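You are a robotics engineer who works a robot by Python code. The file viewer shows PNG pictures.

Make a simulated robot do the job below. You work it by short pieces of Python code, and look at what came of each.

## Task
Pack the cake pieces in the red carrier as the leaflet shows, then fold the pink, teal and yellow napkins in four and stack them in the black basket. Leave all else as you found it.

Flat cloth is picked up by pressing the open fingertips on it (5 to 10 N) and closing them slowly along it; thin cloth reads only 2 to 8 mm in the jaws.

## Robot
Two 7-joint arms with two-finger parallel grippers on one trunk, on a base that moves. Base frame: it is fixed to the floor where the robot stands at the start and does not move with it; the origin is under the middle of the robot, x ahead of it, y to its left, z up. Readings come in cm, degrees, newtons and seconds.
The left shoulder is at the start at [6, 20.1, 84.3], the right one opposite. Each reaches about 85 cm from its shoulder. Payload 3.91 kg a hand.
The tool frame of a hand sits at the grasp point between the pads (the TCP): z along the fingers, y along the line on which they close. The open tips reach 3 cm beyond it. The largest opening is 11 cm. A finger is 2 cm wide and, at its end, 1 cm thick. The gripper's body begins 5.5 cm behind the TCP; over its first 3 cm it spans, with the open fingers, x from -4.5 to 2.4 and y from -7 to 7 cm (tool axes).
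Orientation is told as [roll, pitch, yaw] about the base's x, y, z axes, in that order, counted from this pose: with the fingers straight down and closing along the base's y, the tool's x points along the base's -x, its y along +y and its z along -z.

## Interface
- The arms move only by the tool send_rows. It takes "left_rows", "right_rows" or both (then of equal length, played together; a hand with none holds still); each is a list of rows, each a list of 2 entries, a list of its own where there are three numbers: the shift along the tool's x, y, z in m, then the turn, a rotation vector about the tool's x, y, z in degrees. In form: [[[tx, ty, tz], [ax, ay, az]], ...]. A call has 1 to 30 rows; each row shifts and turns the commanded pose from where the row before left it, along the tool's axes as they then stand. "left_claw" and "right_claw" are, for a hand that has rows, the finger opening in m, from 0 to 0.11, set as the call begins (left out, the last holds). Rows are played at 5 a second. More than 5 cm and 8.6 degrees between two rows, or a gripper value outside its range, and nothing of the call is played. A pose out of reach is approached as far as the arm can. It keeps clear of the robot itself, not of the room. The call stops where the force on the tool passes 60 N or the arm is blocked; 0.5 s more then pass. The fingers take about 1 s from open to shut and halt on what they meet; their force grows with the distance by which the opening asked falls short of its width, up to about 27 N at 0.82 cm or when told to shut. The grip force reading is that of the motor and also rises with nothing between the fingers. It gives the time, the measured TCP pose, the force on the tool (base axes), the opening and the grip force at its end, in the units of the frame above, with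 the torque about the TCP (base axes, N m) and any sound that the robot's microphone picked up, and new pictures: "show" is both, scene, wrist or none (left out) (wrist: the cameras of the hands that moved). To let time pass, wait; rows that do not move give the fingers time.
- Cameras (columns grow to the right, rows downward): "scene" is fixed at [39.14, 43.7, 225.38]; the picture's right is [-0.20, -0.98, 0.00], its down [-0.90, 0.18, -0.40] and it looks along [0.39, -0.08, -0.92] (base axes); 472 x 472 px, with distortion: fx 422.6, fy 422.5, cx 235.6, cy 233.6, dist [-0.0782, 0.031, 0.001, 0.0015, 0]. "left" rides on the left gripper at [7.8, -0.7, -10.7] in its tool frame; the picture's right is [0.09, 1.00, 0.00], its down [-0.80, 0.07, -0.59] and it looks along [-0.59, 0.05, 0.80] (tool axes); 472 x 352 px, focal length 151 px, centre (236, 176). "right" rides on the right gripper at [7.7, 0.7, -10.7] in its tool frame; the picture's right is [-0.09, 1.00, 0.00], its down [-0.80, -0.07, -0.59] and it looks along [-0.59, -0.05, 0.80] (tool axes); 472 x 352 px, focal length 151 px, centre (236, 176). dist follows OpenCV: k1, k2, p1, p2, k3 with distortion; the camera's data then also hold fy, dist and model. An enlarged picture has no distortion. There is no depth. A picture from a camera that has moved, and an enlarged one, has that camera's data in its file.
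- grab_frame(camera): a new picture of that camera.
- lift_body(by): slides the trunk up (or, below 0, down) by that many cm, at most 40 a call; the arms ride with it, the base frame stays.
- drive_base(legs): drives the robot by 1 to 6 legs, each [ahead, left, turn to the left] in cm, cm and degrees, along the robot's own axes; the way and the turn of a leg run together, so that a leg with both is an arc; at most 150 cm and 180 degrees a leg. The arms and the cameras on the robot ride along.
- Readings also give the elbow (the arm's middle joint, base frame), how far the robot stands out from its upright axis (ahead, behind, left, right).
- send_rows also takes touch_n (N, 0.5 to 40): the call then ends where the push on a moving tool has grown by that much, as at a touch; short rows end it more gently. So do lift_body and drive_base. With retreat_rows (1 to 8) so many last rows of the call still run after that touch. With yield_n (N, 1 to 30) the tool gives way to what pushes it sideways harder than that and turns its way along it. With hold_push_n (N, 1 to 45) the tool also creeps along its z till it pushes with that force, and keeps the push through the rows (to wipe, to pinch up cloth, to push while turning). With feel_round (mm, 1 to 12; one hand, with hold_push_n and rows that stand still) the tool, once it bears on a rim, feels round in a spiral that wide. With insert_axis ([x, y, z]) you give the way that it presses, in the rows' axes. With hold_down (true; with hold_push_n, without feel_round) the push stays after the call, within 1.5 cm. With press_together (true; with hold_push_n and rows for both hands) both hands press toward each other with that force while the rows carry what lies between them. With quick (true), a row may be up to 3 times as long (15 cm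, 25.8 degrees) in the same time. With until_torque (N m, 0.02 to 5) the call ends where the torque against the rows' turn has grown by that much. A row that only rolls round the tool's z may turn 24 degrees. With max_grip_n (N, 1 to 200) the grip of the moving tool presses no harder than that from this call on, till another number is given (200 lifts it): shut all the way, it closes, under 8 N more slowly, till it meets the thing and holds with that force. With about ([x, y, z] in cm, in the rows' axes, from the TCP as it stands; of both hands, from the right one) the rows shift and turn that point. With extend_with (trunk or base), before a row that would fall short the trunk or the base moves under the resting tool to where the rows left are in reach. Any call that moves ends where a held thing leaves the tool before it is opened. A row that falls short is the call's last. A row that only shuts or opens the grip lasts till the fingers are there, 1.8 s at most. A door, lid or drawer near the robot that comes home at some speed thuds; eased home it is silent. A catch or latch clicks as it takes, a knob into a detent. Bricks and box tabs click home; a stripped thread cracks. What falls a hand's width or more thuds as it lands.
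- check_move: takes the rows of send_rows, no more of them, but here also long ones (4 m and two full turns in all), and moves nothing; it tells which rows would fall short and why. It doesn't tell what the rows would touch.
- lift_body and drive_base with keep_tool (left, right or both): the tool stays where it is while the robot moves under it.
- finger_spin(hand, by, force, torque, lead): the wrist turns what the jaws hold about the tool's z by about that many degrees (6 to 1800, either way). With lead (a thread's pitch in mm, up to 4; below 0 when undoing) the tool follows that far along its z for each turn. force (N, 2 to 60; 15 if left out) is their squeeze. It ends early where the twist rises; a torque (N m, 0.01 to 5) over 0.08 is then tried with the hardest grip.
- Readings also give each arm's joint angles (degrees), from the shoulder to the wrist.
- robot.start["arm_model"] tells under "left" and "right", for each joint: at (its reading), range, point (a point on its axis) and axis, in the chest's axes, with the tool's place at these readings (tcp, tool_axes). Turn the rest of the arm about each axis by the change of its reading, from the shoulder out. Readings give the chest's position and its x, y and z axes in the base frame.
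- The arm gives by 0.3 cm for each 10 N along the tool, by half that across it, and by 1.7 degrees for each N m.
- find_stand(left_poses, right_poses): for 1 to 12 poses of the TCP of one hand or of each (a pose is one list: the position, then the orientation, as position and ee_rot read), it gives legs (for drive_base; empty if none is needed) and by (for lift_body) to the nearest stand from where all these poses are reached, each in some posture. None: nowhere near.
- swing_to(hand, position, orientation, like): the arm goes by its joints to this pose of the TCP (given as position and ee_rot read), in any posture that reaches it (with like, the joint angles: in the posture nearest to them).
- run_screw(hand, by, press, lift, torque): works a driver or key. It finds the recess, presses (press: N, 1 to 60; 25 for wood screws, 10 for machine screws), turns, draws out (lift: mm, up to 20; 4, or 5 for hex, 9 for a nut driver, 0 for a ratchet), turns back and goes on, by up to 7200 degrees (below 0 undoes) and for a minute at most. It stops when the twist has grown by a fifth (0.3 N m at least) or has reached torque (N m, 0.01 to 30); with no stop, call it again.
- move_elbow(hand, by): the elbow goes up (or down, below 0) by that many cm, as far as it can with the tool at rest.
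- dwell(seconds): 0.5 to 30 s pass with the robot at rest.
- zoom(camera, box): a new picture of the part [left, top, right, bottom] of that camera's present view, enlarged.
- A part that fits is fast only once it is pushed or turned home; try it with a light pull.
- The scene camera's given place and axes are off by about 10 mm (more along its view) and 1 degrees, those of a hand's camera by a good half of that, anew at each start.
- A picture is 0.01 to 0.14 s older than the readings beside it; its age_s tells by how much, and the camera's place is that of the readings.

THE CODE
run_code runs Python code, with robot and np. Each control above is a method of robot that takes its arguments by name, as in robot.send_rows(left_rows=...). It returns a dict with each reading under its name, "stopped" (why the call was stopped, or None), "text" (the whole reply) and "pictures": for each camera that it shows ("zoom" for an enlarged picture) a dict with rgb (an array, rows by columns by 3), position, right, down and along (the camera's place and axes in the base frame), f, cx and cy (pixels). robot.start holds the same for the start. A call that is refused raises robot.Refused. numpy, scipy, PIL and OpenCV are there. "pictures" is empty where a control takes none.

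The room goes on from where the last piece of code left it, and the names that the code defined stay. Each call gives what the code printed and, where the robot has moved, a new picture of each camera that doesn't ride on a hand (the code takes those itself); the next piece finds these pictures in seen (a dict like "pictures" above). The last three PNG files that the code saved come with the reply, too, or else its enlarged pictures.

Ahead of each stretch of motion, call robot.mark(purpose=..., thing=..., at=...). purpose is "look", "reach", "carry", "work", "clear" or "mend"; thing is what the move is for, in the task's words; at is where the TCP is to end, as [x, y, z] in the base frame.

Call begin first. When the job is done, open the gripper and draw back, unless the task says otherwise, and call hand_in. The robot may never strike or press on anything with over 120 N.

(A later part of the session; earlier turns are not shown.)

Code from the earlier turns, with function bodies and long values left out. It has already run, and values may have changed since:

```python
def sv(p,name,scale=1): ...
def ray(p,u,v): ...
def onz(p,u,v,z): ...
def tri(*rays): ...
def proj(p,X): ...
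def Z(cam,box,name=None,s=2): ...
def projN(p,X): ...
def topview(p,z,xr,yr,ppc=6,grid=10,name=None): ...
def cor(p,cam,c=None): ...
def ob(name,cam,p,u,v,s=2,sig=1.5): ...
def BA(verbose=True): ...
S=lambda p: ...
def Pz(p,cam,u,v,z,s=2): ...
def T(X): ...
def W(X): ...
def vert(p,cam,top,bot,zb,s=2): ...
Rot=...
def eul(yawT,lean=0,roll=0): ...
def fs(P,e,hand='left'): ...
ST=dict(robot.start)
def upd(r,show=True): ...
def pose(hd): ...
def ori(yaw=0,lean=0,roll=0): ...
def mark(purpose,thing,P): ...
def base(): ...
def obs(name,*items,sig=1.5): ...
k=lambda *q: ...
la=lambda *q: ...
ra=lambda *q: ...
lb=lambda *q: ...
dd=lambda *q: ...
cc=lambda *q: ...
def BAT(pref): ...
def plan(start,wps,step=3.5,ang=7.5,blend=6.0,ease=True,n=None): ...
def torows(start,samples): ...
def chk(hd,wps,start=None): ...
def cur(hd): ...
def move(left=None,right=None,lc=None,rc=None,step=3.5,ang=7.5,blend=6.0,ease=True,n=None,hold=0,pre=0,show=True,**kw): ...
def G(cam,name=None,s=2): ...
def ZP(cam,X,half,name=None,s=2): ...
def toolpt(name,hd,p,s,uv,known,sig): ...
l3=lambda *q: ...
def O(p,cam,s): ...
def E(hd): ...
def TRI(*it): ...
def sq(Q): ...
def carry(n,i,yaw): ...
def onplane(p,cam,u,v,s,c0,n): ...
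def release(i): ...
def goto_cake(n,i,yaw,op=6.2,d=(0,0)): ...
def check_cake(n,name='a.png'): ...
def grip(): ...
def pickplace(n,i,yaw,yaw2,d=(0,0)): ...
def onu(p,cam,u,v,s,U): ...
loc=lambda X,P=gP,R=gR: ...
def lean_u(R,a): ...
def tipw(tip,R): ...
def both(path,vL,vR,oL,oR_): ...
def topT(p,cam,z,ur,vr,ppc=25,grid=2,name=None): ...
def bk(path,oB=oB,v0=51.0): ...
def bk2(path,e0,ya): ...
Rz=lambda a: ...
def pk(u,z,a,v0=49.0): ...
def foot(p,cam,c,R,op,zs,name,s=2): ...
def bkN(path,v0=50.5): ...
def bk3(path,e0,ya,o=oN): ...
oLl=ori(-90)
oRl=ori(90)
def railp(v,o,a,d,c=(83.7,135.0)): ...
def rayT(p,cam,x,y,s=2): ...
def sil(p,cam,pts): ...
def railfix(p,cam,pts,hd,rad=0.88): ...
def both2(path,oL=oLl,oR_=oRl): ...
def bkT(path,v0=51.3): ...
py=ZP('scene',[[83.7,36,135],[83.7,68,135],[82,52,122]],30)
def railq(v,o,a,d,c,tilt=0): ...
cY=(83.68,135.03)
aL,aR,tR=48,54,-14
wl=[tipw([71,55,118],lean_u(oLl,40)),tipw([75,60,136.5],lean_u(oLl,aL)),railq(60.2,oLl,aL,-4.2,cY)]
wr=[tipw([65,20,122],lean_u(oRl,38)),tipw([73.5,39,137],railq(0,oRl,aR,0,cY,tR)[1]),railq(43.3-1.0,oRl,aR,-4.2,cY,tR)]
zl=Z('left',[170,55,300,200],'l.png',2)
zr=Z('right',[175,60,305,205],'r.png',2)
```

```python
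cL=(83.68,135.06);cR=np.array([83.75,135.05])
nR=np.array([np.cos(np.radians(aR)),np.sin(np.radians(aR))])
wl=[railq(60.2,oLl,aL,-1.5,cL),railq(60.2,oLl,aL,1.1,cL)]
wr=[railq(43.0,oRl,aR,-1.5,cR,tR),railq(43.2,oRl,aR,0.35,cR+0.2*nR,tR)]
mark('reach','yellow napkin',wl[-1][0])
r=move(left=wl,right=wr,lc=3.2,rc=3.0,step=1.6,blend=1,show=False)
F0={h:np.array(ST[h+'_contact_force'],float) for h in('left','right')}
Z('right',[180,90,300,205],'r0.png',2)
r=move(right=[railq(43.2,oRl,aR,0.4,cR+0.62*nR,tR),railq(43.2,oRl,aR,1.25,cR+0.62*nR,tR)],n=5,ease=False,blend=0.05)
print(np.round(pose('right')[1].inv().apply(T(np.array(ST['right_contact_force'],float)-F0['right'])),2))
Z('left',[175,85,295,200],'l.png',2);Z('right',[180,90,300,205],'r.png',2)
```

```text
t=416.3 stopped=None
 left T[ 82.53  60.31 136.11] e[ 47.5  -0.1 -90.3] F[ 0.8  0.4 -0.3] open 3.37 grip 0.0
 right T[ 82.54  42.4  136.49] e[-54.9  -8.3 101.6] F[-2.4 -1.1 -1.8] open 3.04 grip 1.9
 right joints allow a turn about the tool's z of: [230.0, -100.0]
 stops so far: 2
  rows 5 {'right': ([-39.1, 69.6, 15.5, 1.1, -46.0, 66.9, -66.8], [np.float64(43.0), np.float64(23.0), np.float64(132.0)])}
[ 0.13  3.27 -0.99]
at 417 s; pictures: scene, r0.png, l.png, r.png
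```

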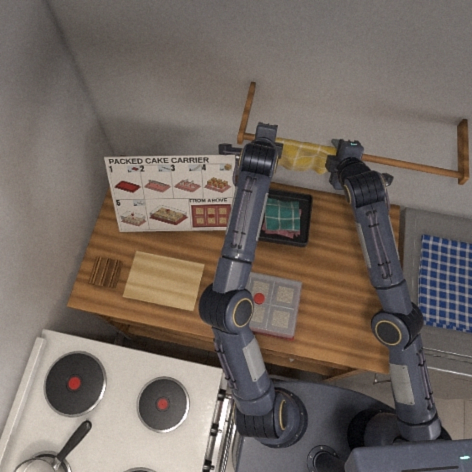

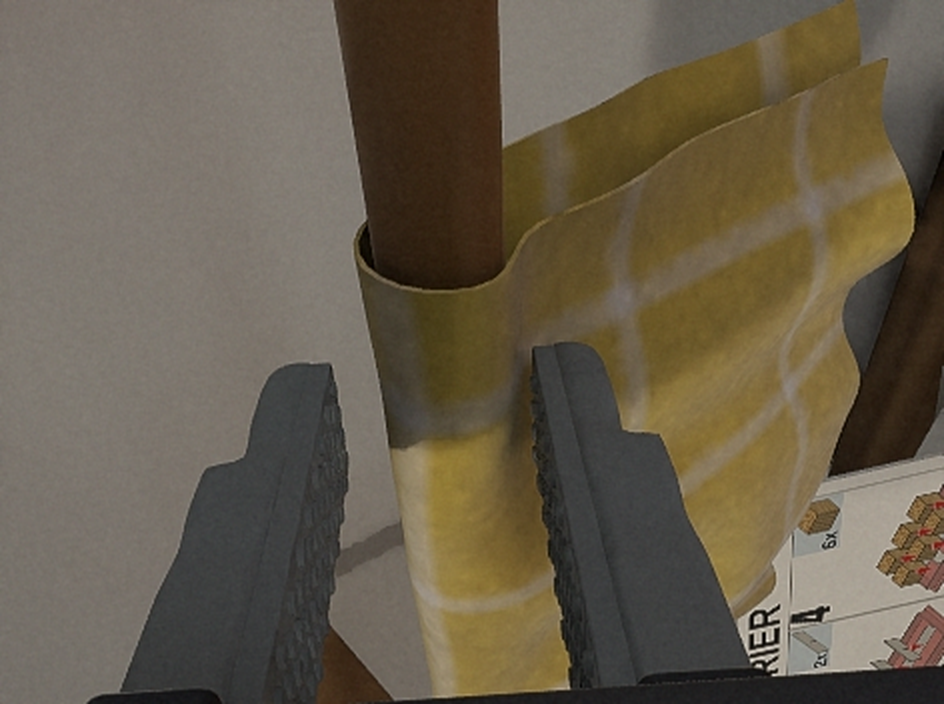

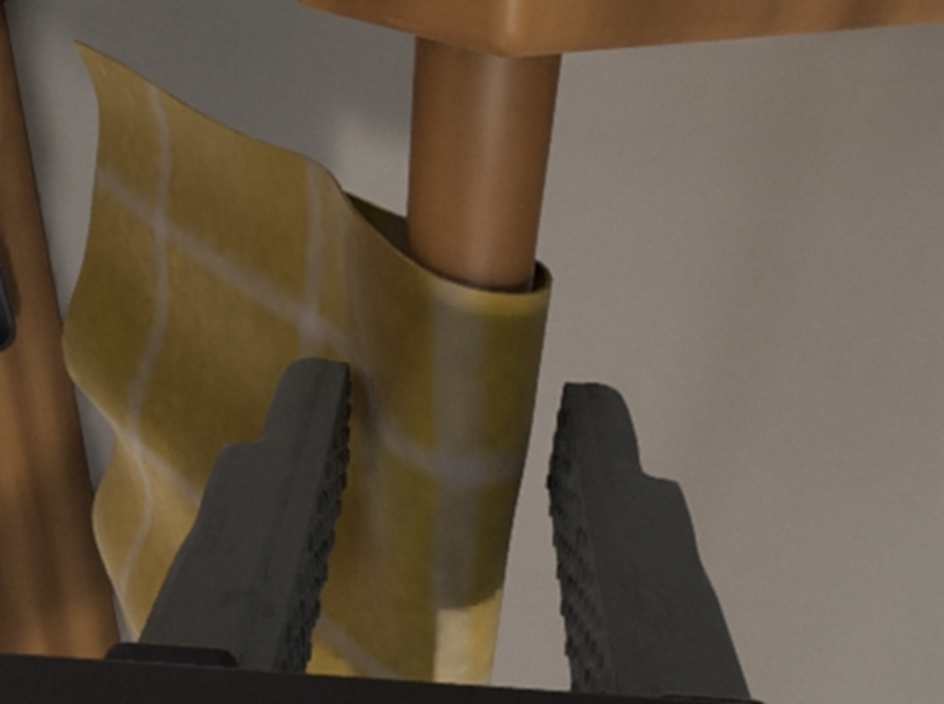

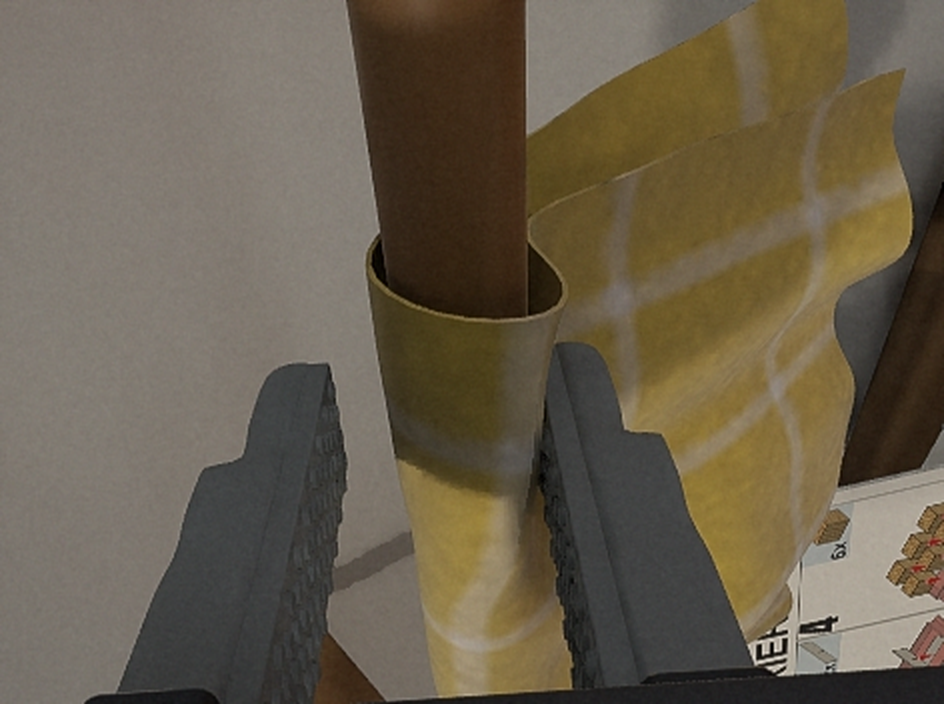

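```python
aR=73;cR2=np.array([83.73,135.06])
wr=[railq(43.2,oRl,56,1.15,cR2+0.15*nR,tR),railq(43.2,oRl,aR,1.2,cR2,tR)]
r=move(right=wr,n=5,blend=0.2,show=False)
F0={h:np.array(ST[h+'_contact_force'],float) for h in('left','right')}
r=move(left=[],right=[],n=3,lc=0,rc=0,max_grip_n=15)
for h in F0: print(h,np.round(pose(h)[1].inv().apply(T(np.array(ST[h+'_contact_force'],float)-F0[h])),2))
Z('left',[175,85,295,200],'l.png',2);Z('right',[180,90,300,205],'r.png',2)
```

```text
t=420.7 stopped=None
 left T[ 82.5   60.35 136.13] e[ 47.9  -0.3 -90.3] F[ 1.7 -0.2  0.7] open 2.00 grip 13.5
 right T[ 81.96  42.4  135.55] e[-73.4  -3.8 103.4] F[-2.5  0.   0.2] open 2.02 grip 13.5
 left_mean force: [0.76, -0.27, 0.49]
 right_mean force: [-0.72, -0.28, 0.18]
 left joints allow a turn about the tool's z of: [90.0, -270.0]
 right joints allow a turn about the tool's z of: [260.0, -140.0]
 stops so far: 2
  rows 3 {'left': ([9.0, 34.1, 26.0, 40.4, -37.2, 61.5, -88.3], [np.float64(38.0), np.float64(61.0), np.float64(140.0)]), 'right': ([-39.8, 51.1, -0.3, 49.2, -67.3, 31.8, -30.6], [np.float64(39.0), np.float64(17.0), np.float64(140.0)])}
left [-0.36  1.42  0.68]
right [-1.35  0.88 -2.62]
at 421 s; pictures: scene, l.png, r.png
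```

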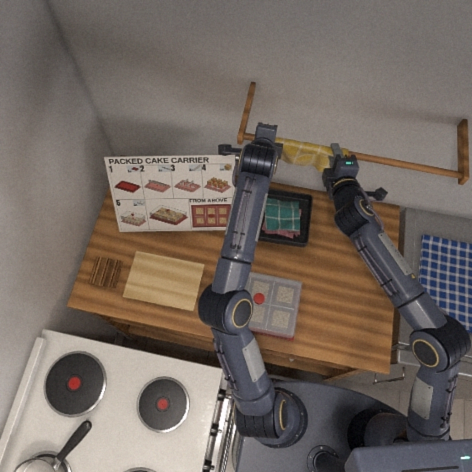

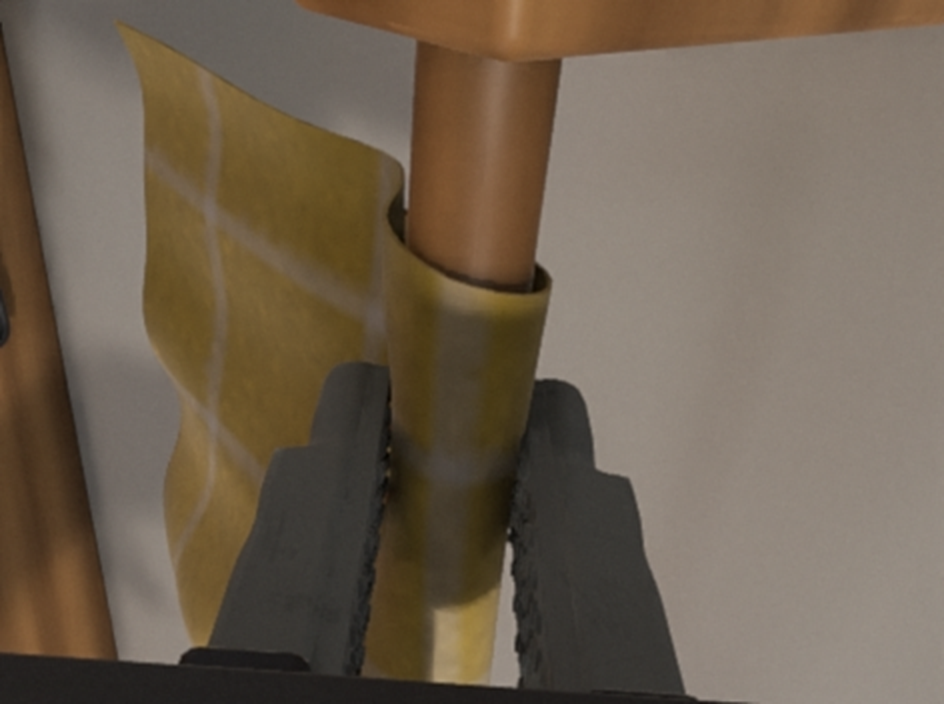

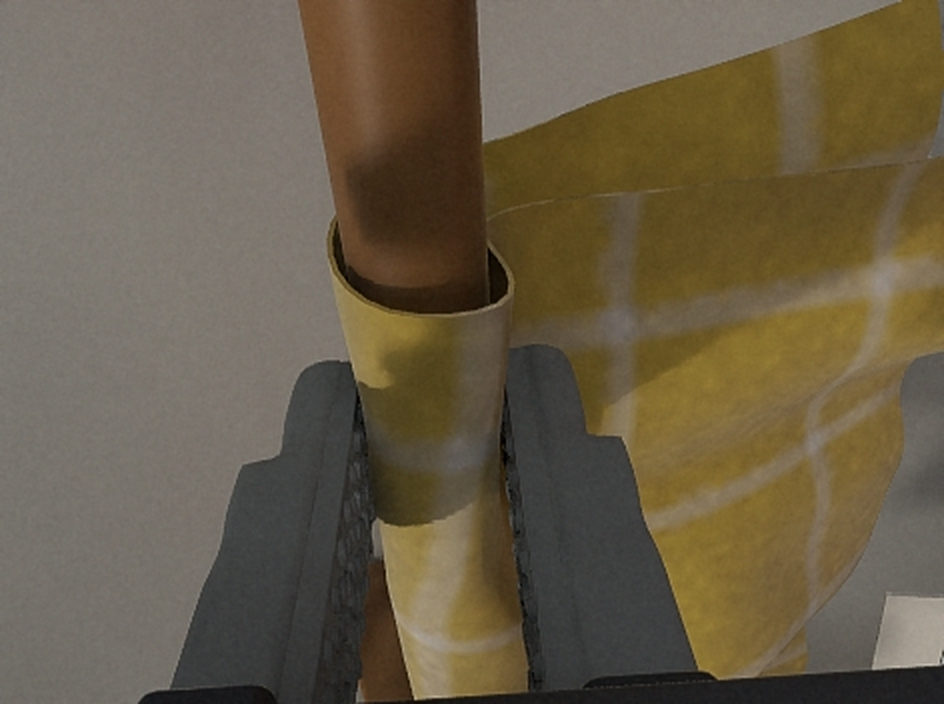

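```python
wl=[railq(60.2,oLl,aL,-1.8,cL)];wr=[railq(43.2,oRl,aR,-1.8,cR2,tR)]
mark('work','yellow napkin',wl[-1][0])
r=move(left=wl,right=wr,n=10,ease=False,hold=1)
Z('left',[175,85,295,200],'l.png',2);Z('right',[180,90,300,205],'r.png',2)
```

```text
t=423.8 stopped=None
 left T[ 80.38  60.35 138.03] e[ 47.7  -0.5 -90.2] F[ 0.4 -0.1  0.1] open 0.22 grip 13.5
 right T[ 79.12  42.4  136.56] e[-73.9  -3.7 103.2] F[ 0.5 -0.9  0.5] open 0.20 grip 16.5
 left joints allow a turn about the tool's z of: [90.0, -270.0]
 right joints allow a turn about the tool's z of: [270.0, -150.0]
 stops so far: 2
  rows 11 {'left': ([9.3, 30.5, 26.3, 42.6, -36.3, 63.2, -87.9], [np.float64(36.0), np.float64(61.0), np.float64(141.0)]), 'right': ([-43.3, 46.7, -3.1, 55.9, -70.0, 32.1, -25.1], [np.float64(37.0), np.float64(16.0), np.float64(142.0)])}
at 424 s; pictures: scene, l.png, r.png
```

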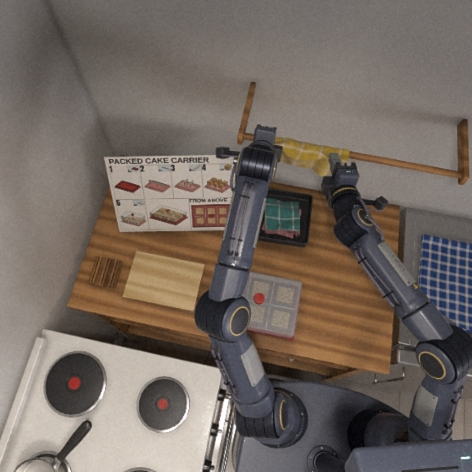

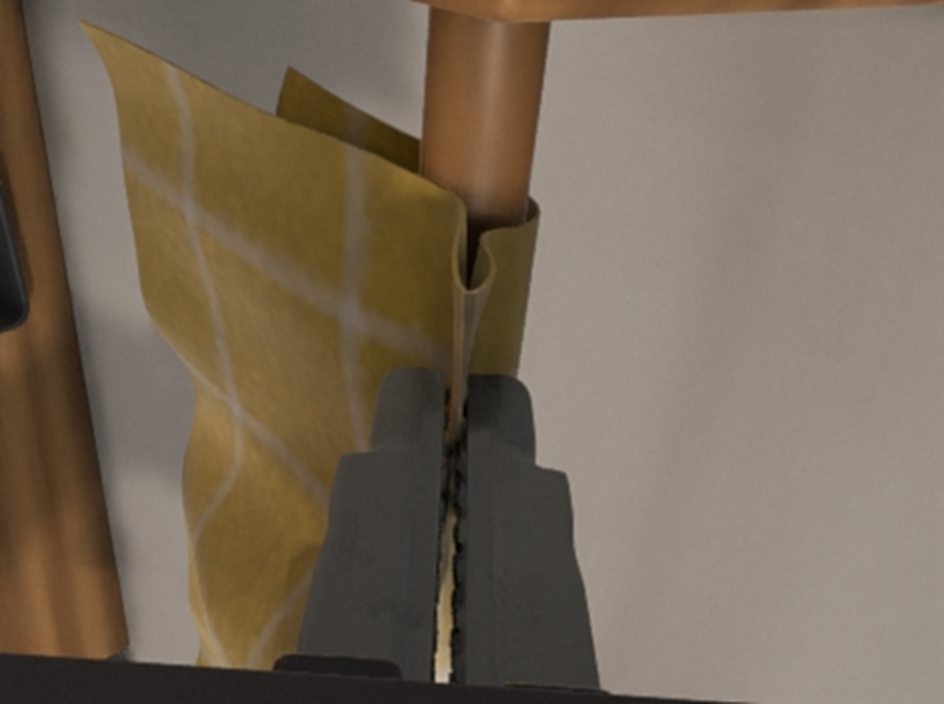

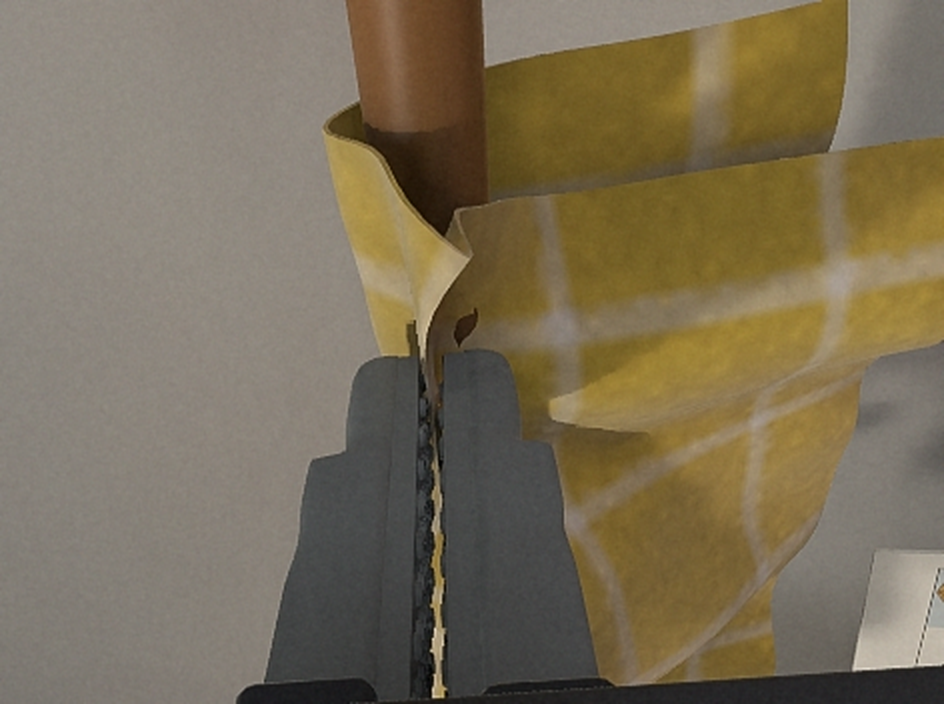

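```python
oRt=oRl*Rot.from_euler('y',tR,degrees=True)
def bothY(path): return dict(left=[tipw([u,vl,z],lean_u(oLl,a)) for u,z,a,vl,vr in path],right=[tipw([u,vr,z],lean_u(oRt,b if (b:=a+(8 if z>130 else 0)) else a)) for u,z,a,vl,vr in path])
w=bothY([(79.3,137.6,54,60.2,43.0)])
mark('carry','yellow napkin',[80.5,33.3,102])
r=move(**w,n=5,touch_n=4)
Z('left',[150,70,295,200],'l.png',2);Z('right',[180,70,330,205],'r.png',2)
```

```text
t=426.1 stopped=None
 left T[ 77.14  60.36 139.12] e[ 53.6  -0.4 -90.2] F[0.6 0.3 0.1] open 0.22 grip 14.1
 right T[ 76.57  42.12 139.02] e[-63.   -6.2 102.3] F[ 0.6 -0.8  0.3] open 0.20 grip 16.6
 left joints allow a turn about the tool's z of: [90.0, -270.0]
 right joints allow a turn about the tool's z of: [250.0, -130.0]
 stops so far: 2
  rows 5 {'left': ([14.4, 20.6, 27.1, 58.1, -33.8, 51.9, -85.0], [np.float64(30.0), np.float64(63.0), np.float64(143.0)]), 'right': ([-40.9, 46.1, 7.6, 46.5, -55.6, 48.3, -42.8], [np.float64(37.0), np.float64(16.0), np.float64(142.0)])}
at 426 s; pictures: scene, l.png, r.png
```

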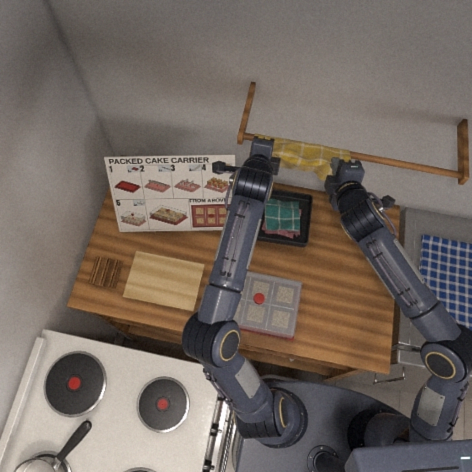

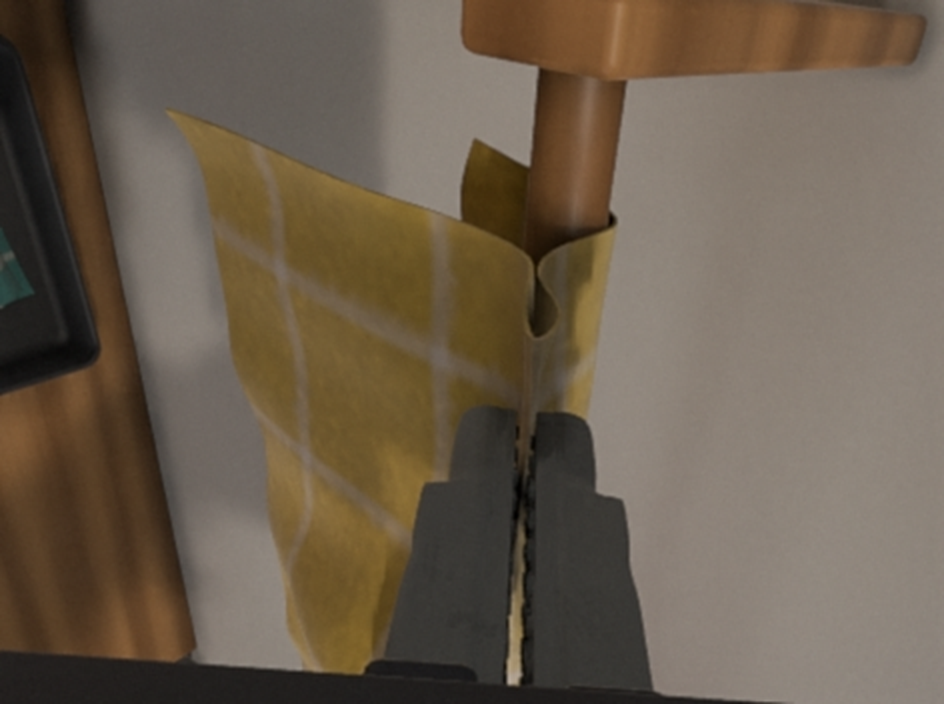

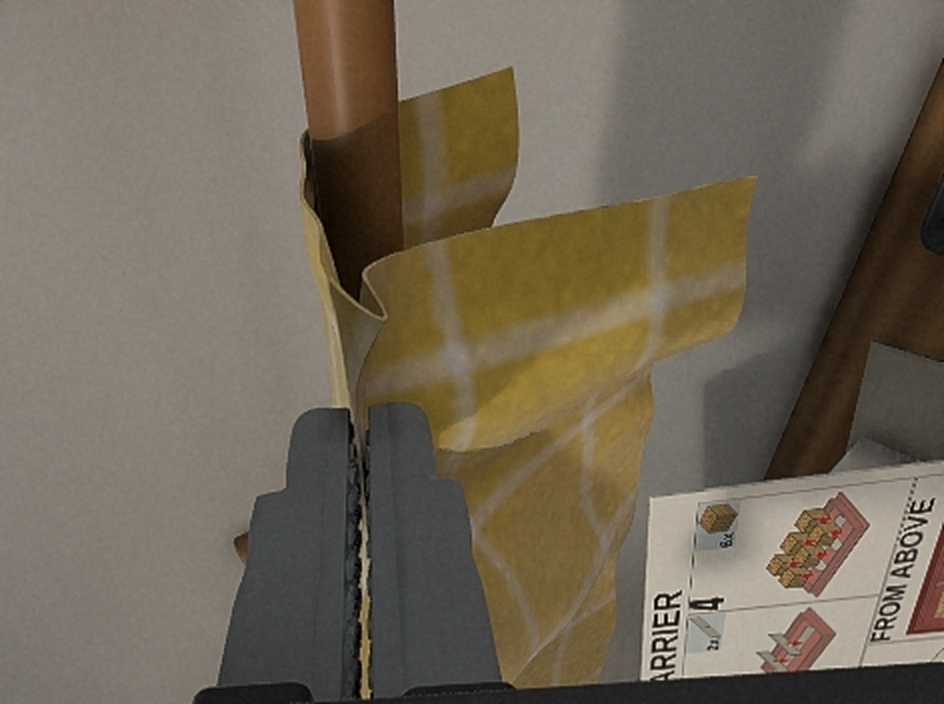

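```python
w=bothY([(73.5,138.5,55,60.0,42.3),(69,135,50,57,39.0),(69.5,122,32,44,25.8),(75,107,14,35,16.7),(80.0,99.0,9,33.5,15.2)])
chk('left',w['left']);chk('right',w['right'])
r=move(**w,step=3.0,blend=5)
zl=Z('left',[170,80,300,205],'l.png',2);zr=Z('right',[170,80,300,205],'r.png',2)
ps=ZP('scene',[[80,24,93]],45,'s.png',2)
```

```text
left hand would fall short: row 4, 5 (row 4: the arm would meet the other arm; short by 13.9 cm and 14.0 degrees; another posture of the arm reaches the last pose; with extend_with the robot looks for a place from which the rows are in reach)
every row is in reach
t=432.2 stopped=None
 left T[ 79.59  33.49 101.89] e[  9.   -0.3 -90.2] F[0.5 0.1 0. ] open 0.22 grip 13.7
 right T[ 79.57  14.37 101.95] e[ -9.7 -13.6  92.3] F[ 0.4 -0.8  0.4] open 0.20 grip 16.4
 left joints allow a turn about the tool's z of: [120.0, -250.0]
 right joints allow a turn about the tool's z of: [280.0, -100.0]
 stops so far: 2
  rows 22 {'left': ([-7.6, 67.3, 23.9, 46.3, -46.3, 71.5, -58.2], [np.float64(50.0), np.float64(49.0), np.float64(128.0)]), 'right': ([1.5, 57.8, 11.7, 54.4, -19.1, 60.6, -80.8], [np.float64(47.0), np.float64(2.0), np.float64(131.0)])}
at 432 s; pictures: scene, l.png, r.png, s.png
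```

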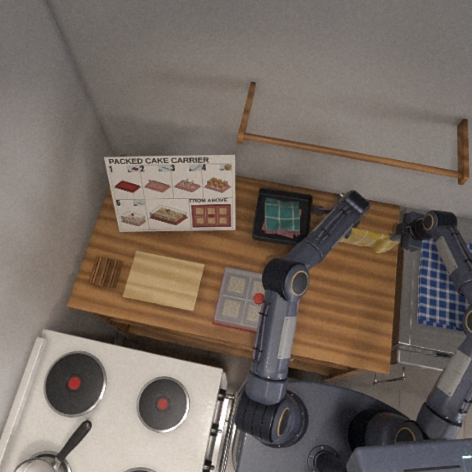

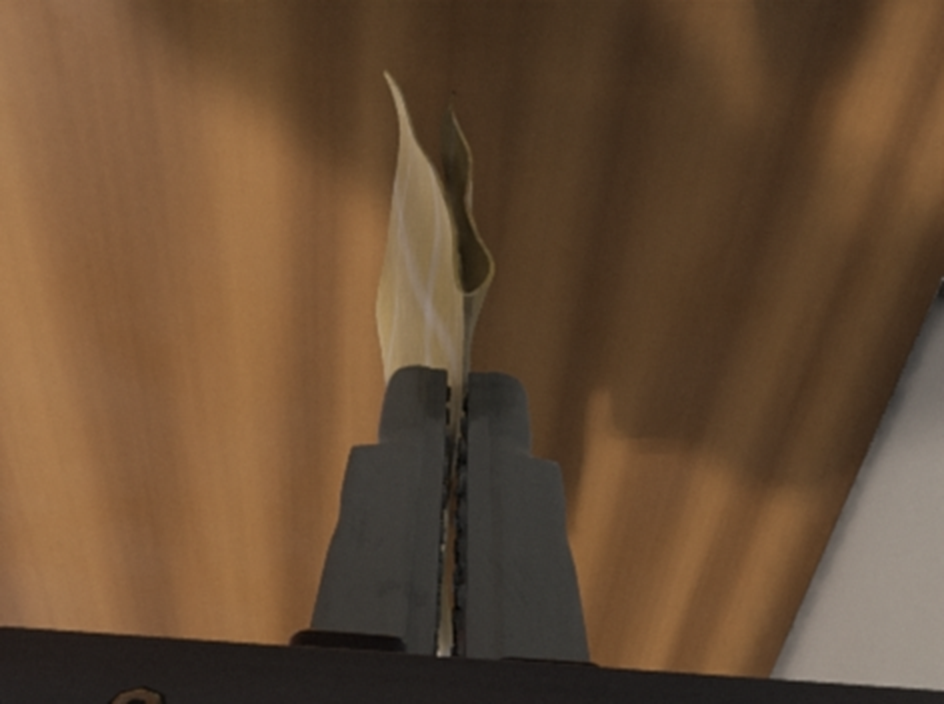

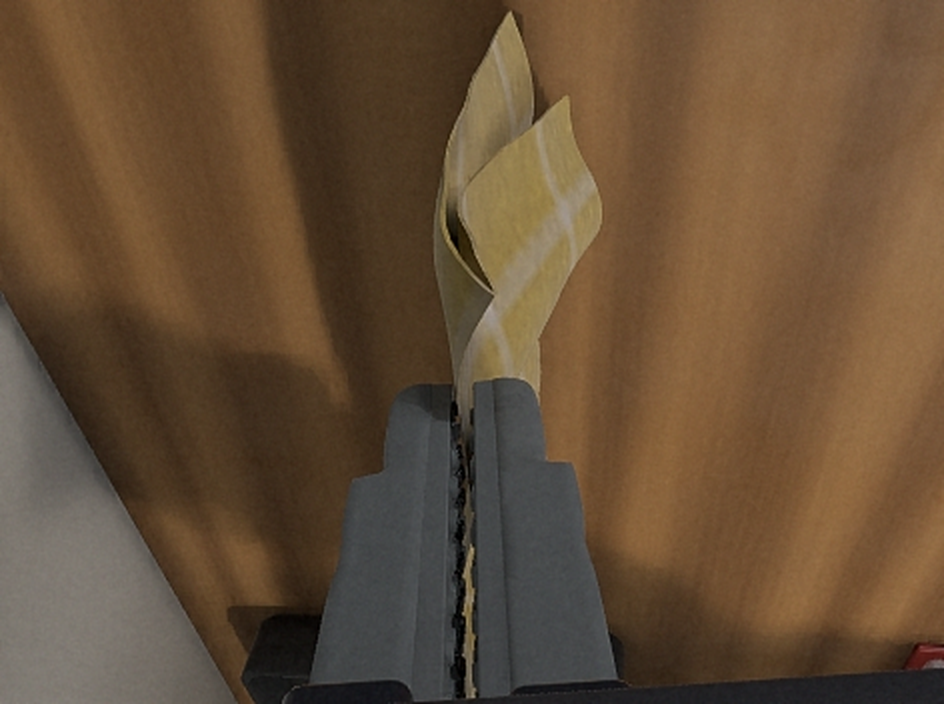

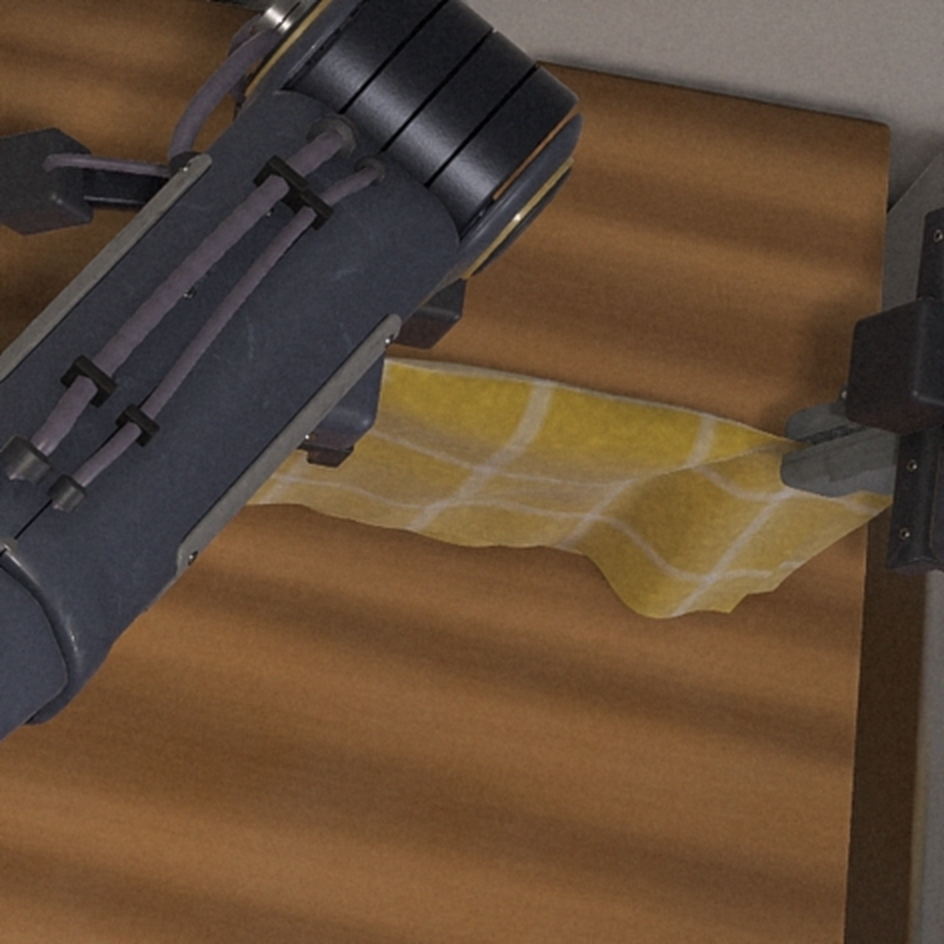

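```python
w=bothY([(79.7,95.9,9,33.5,15.2),(76.6,93.6,13,33.5,15.2),(72.8,90.1,21,33.5,15.15),(69.6,87.5,27,33.55,15.1),(66.3,86.6,28,33.55,15.1)])
mark('work','yellow napkin',w['left'][-1][0])
r=move(**w,step=1.7,blend=2)
zl=Z('left',[170,60,330,205],'l.png',2);zr=Z('right',[140,50,300,205],'r.png',2)
ps=ZP('scene',[[72,24,86]],42,'s.png',2)
```

```text
t=435.6 stopped=None
 left T[64.91 33.56 89.19] e[ 27.5  -0.1 -90.3] F[0.6 0.3 0.2] open 0.22 grip 13.9
 right T[65.03 14.22 89.22] e[-29.  -12.4  96.8] F[ 0.6 -0.9  0.4] open 0.20 grip 16.6
 left joints allow a turn about the tool's z of: [270.0, -160.0]
 right joints allow a turn about the tool's z of: [360.0, -200.0]
 stops so far: 2
  rows 15 {'left': ([-21.0, 57.9, -3.8, 104.0, -98.3, 23.1, 19.1], [np.float64(45.0), np.float64(45.0), np.float64(135.0)]), 'right': ([-4.8, 50.2, -9.6, 109.6, -27.1, -7.8, -70.6], [np.float64(44.0), np.float64(3.0), np.float64(135.0)])}
at 436 s; pictures: scene, l.png, r.png, s.png
```

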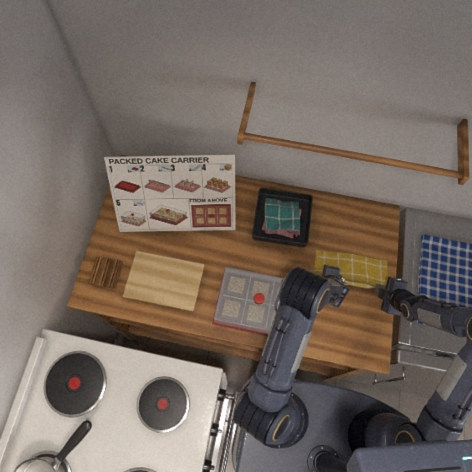

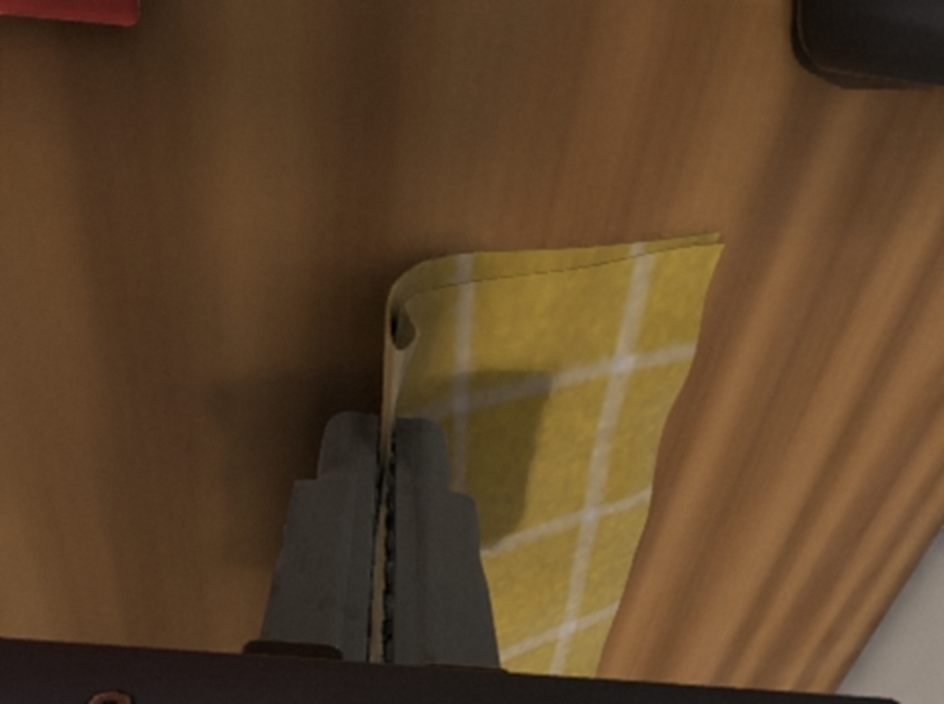

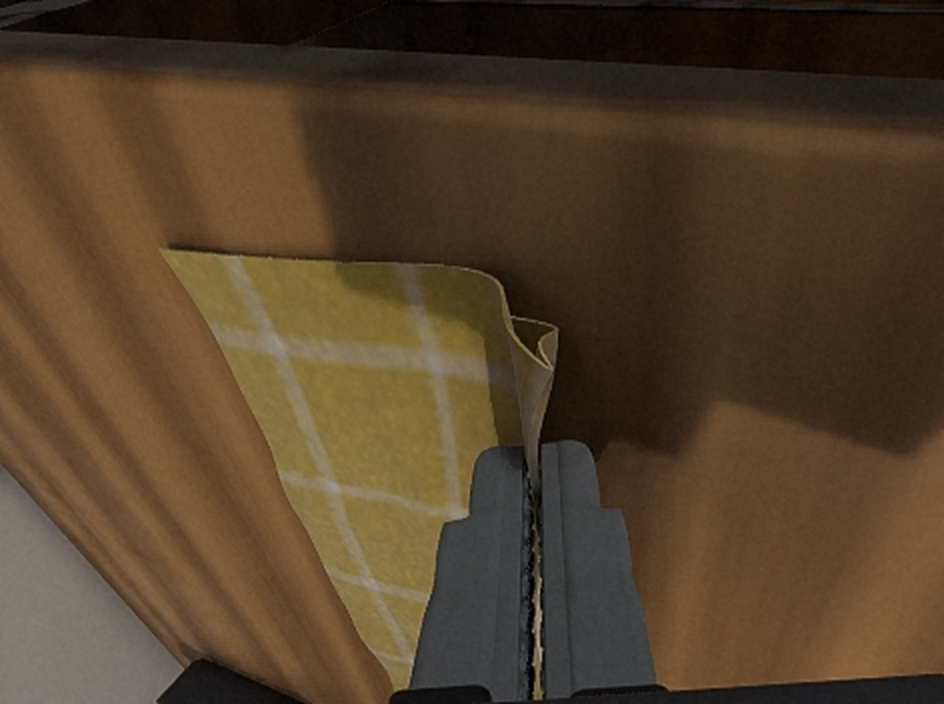

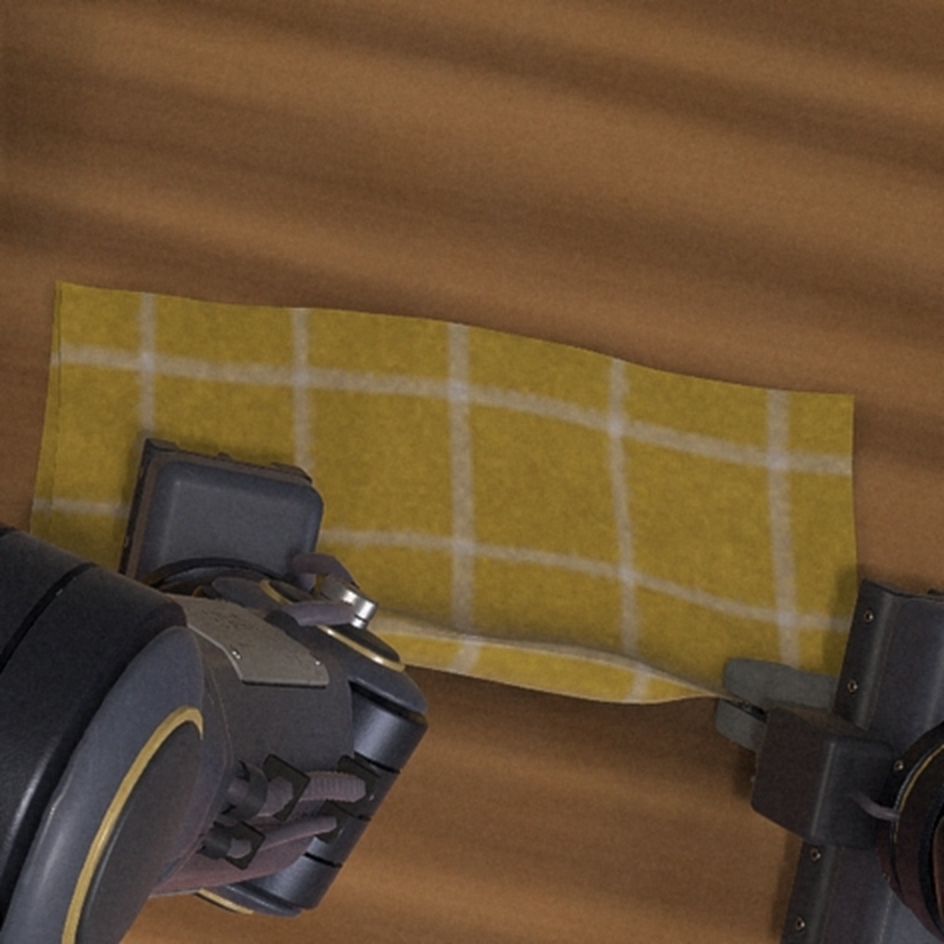

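```python
w=bothY([(65.0,86.5,37,33.6,15.05)])
r=move(**w,n=3,show=False)
wl=[tipw([62.3,33.6,89.4],lean_u(oLl,34)),tipw([62.5,30,94],lean_u(ori(-65),14))]
wr=[tipw([62.3,14.6,89.4],lean_u(oRt,34)),tipw([62,8,98],lean_u(oRt,18))]
mark('clear','yellow napkin',wl[-1][0])
r=move(left=wl,right=wr,lc=2.0,rc=2.0,pre=3,step=2.4,blend=2)
zl=Z('left',[140,40,380,205],'l.png',2)
zr=Z('right',[120,60,300,205],'r.png',2)
ps=ZP('scene',[[70,24,86]],42,'s.png',2)
```

```text
t=440.2 stopped=None
 left T[61.77 29.96 96.91] e[ 12.3  -5.9 -65.6] F[ 0.6  0.5 -0.1] open 2.02 grip 0.1
 right T[ 61.19   7.13 100.81] e[-18.8 -13.3  94.7] F[ 0.3 -0.9  0.4] open 2.00 grip 0.0
 left joints allow a turn about the tool's z of: [180.0, -260.0]
 right joints allow a turn about the tool's z of: [330.0, -120.0]
 stops so far: 2
  rows 12 {'left': ([-16.6, 49.5, 12.7, 98.6, -54.9, 42.0, 2.4], [np.float64(43.0), np.float64(49.0), np.float64(138.0)]), 'right': ([20.9, 27.8, 18.2, 110.5, -26.3, 26.9, -79.9], [np.float64(33.0), np.float64(-7.0), np.float64(140.0)])}
at 440 s; pictures: scene, l.png, r.png, s.png
```

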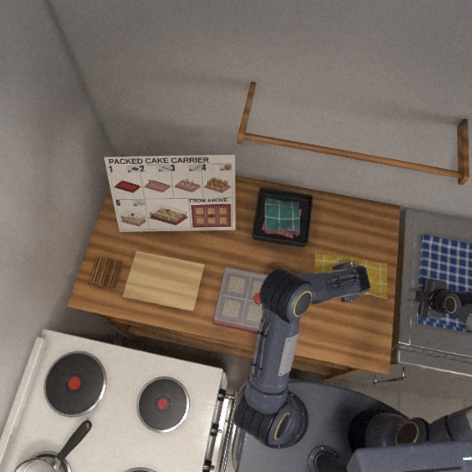

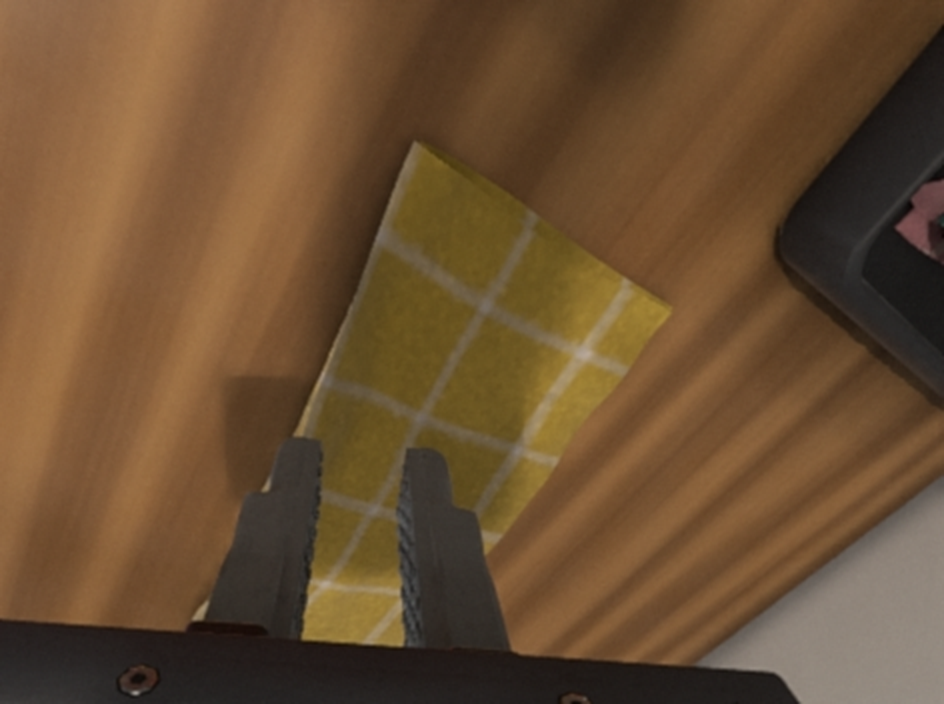

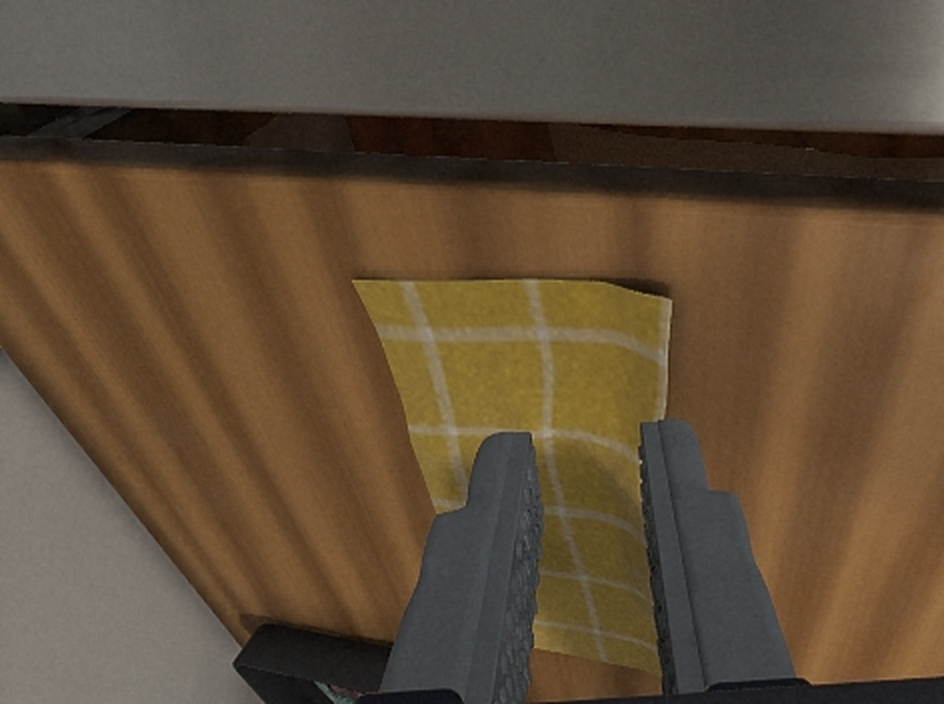

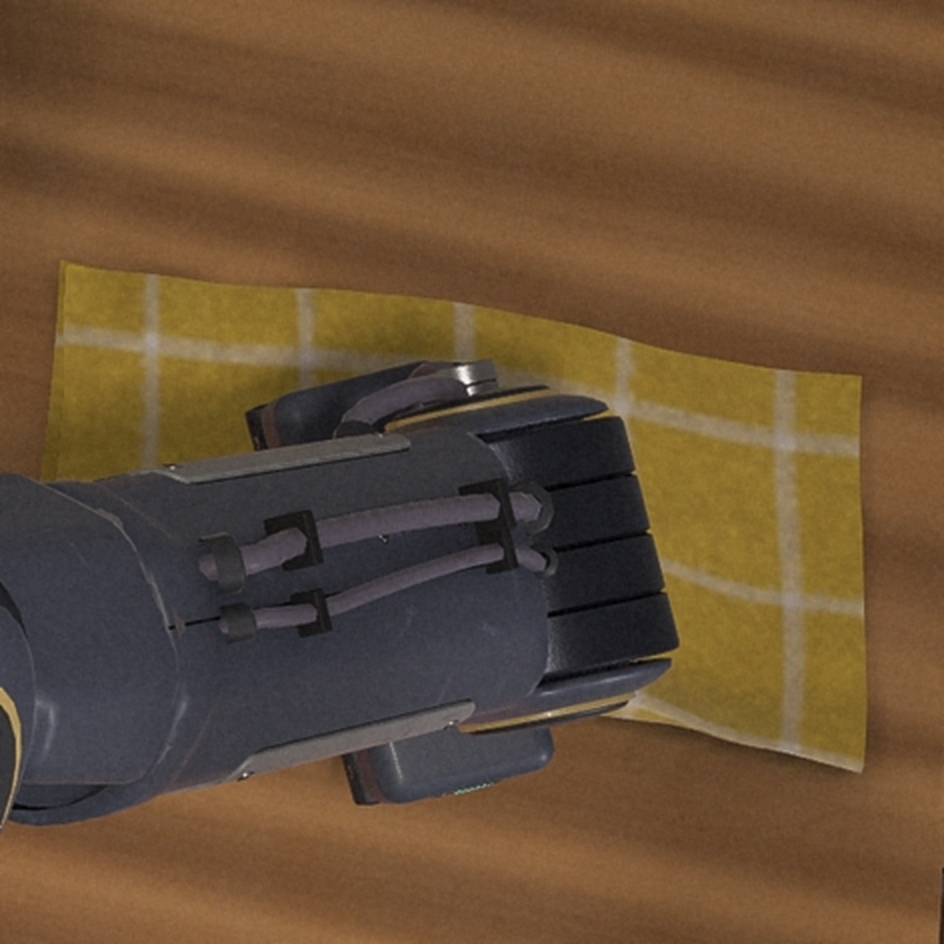

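```python
im=topT(zl,'left',85.35,(59,79),(12,40),ppc=32,grid=1,name='t.png')
im=topT(ps,'scene',85.3,(59,79),(9,40),ppc=30,grid=1,name='t2.png')
z2=ZP('right',[[63.5,12,85.5],[75,12,85.5]],20,'r.png',2)
Lc=O(zl,'left',2);Rc=O(zr,'right',2);Sc=O(ps,'scene',2)
print('fold R2',TRI(Rc(640,455),Sc(632,705)),'fold R1',TRI(Rc(663,358),Sc(791,750)),'mid x',TRI(Lc(376,512),Rc(561,512)))
```

```text
fold R2 (array([64.14, 18.44, 85.71]), array([0.28, 0.28])) fold R1 (array([63.4 , 13.55, 85.75]), array([0., 0.])) mid x (array([68.87, 23.68, 85.06]), array([0.07, 0.07]))
at 440 s; pictures: t.png, t2.png, r.png
```

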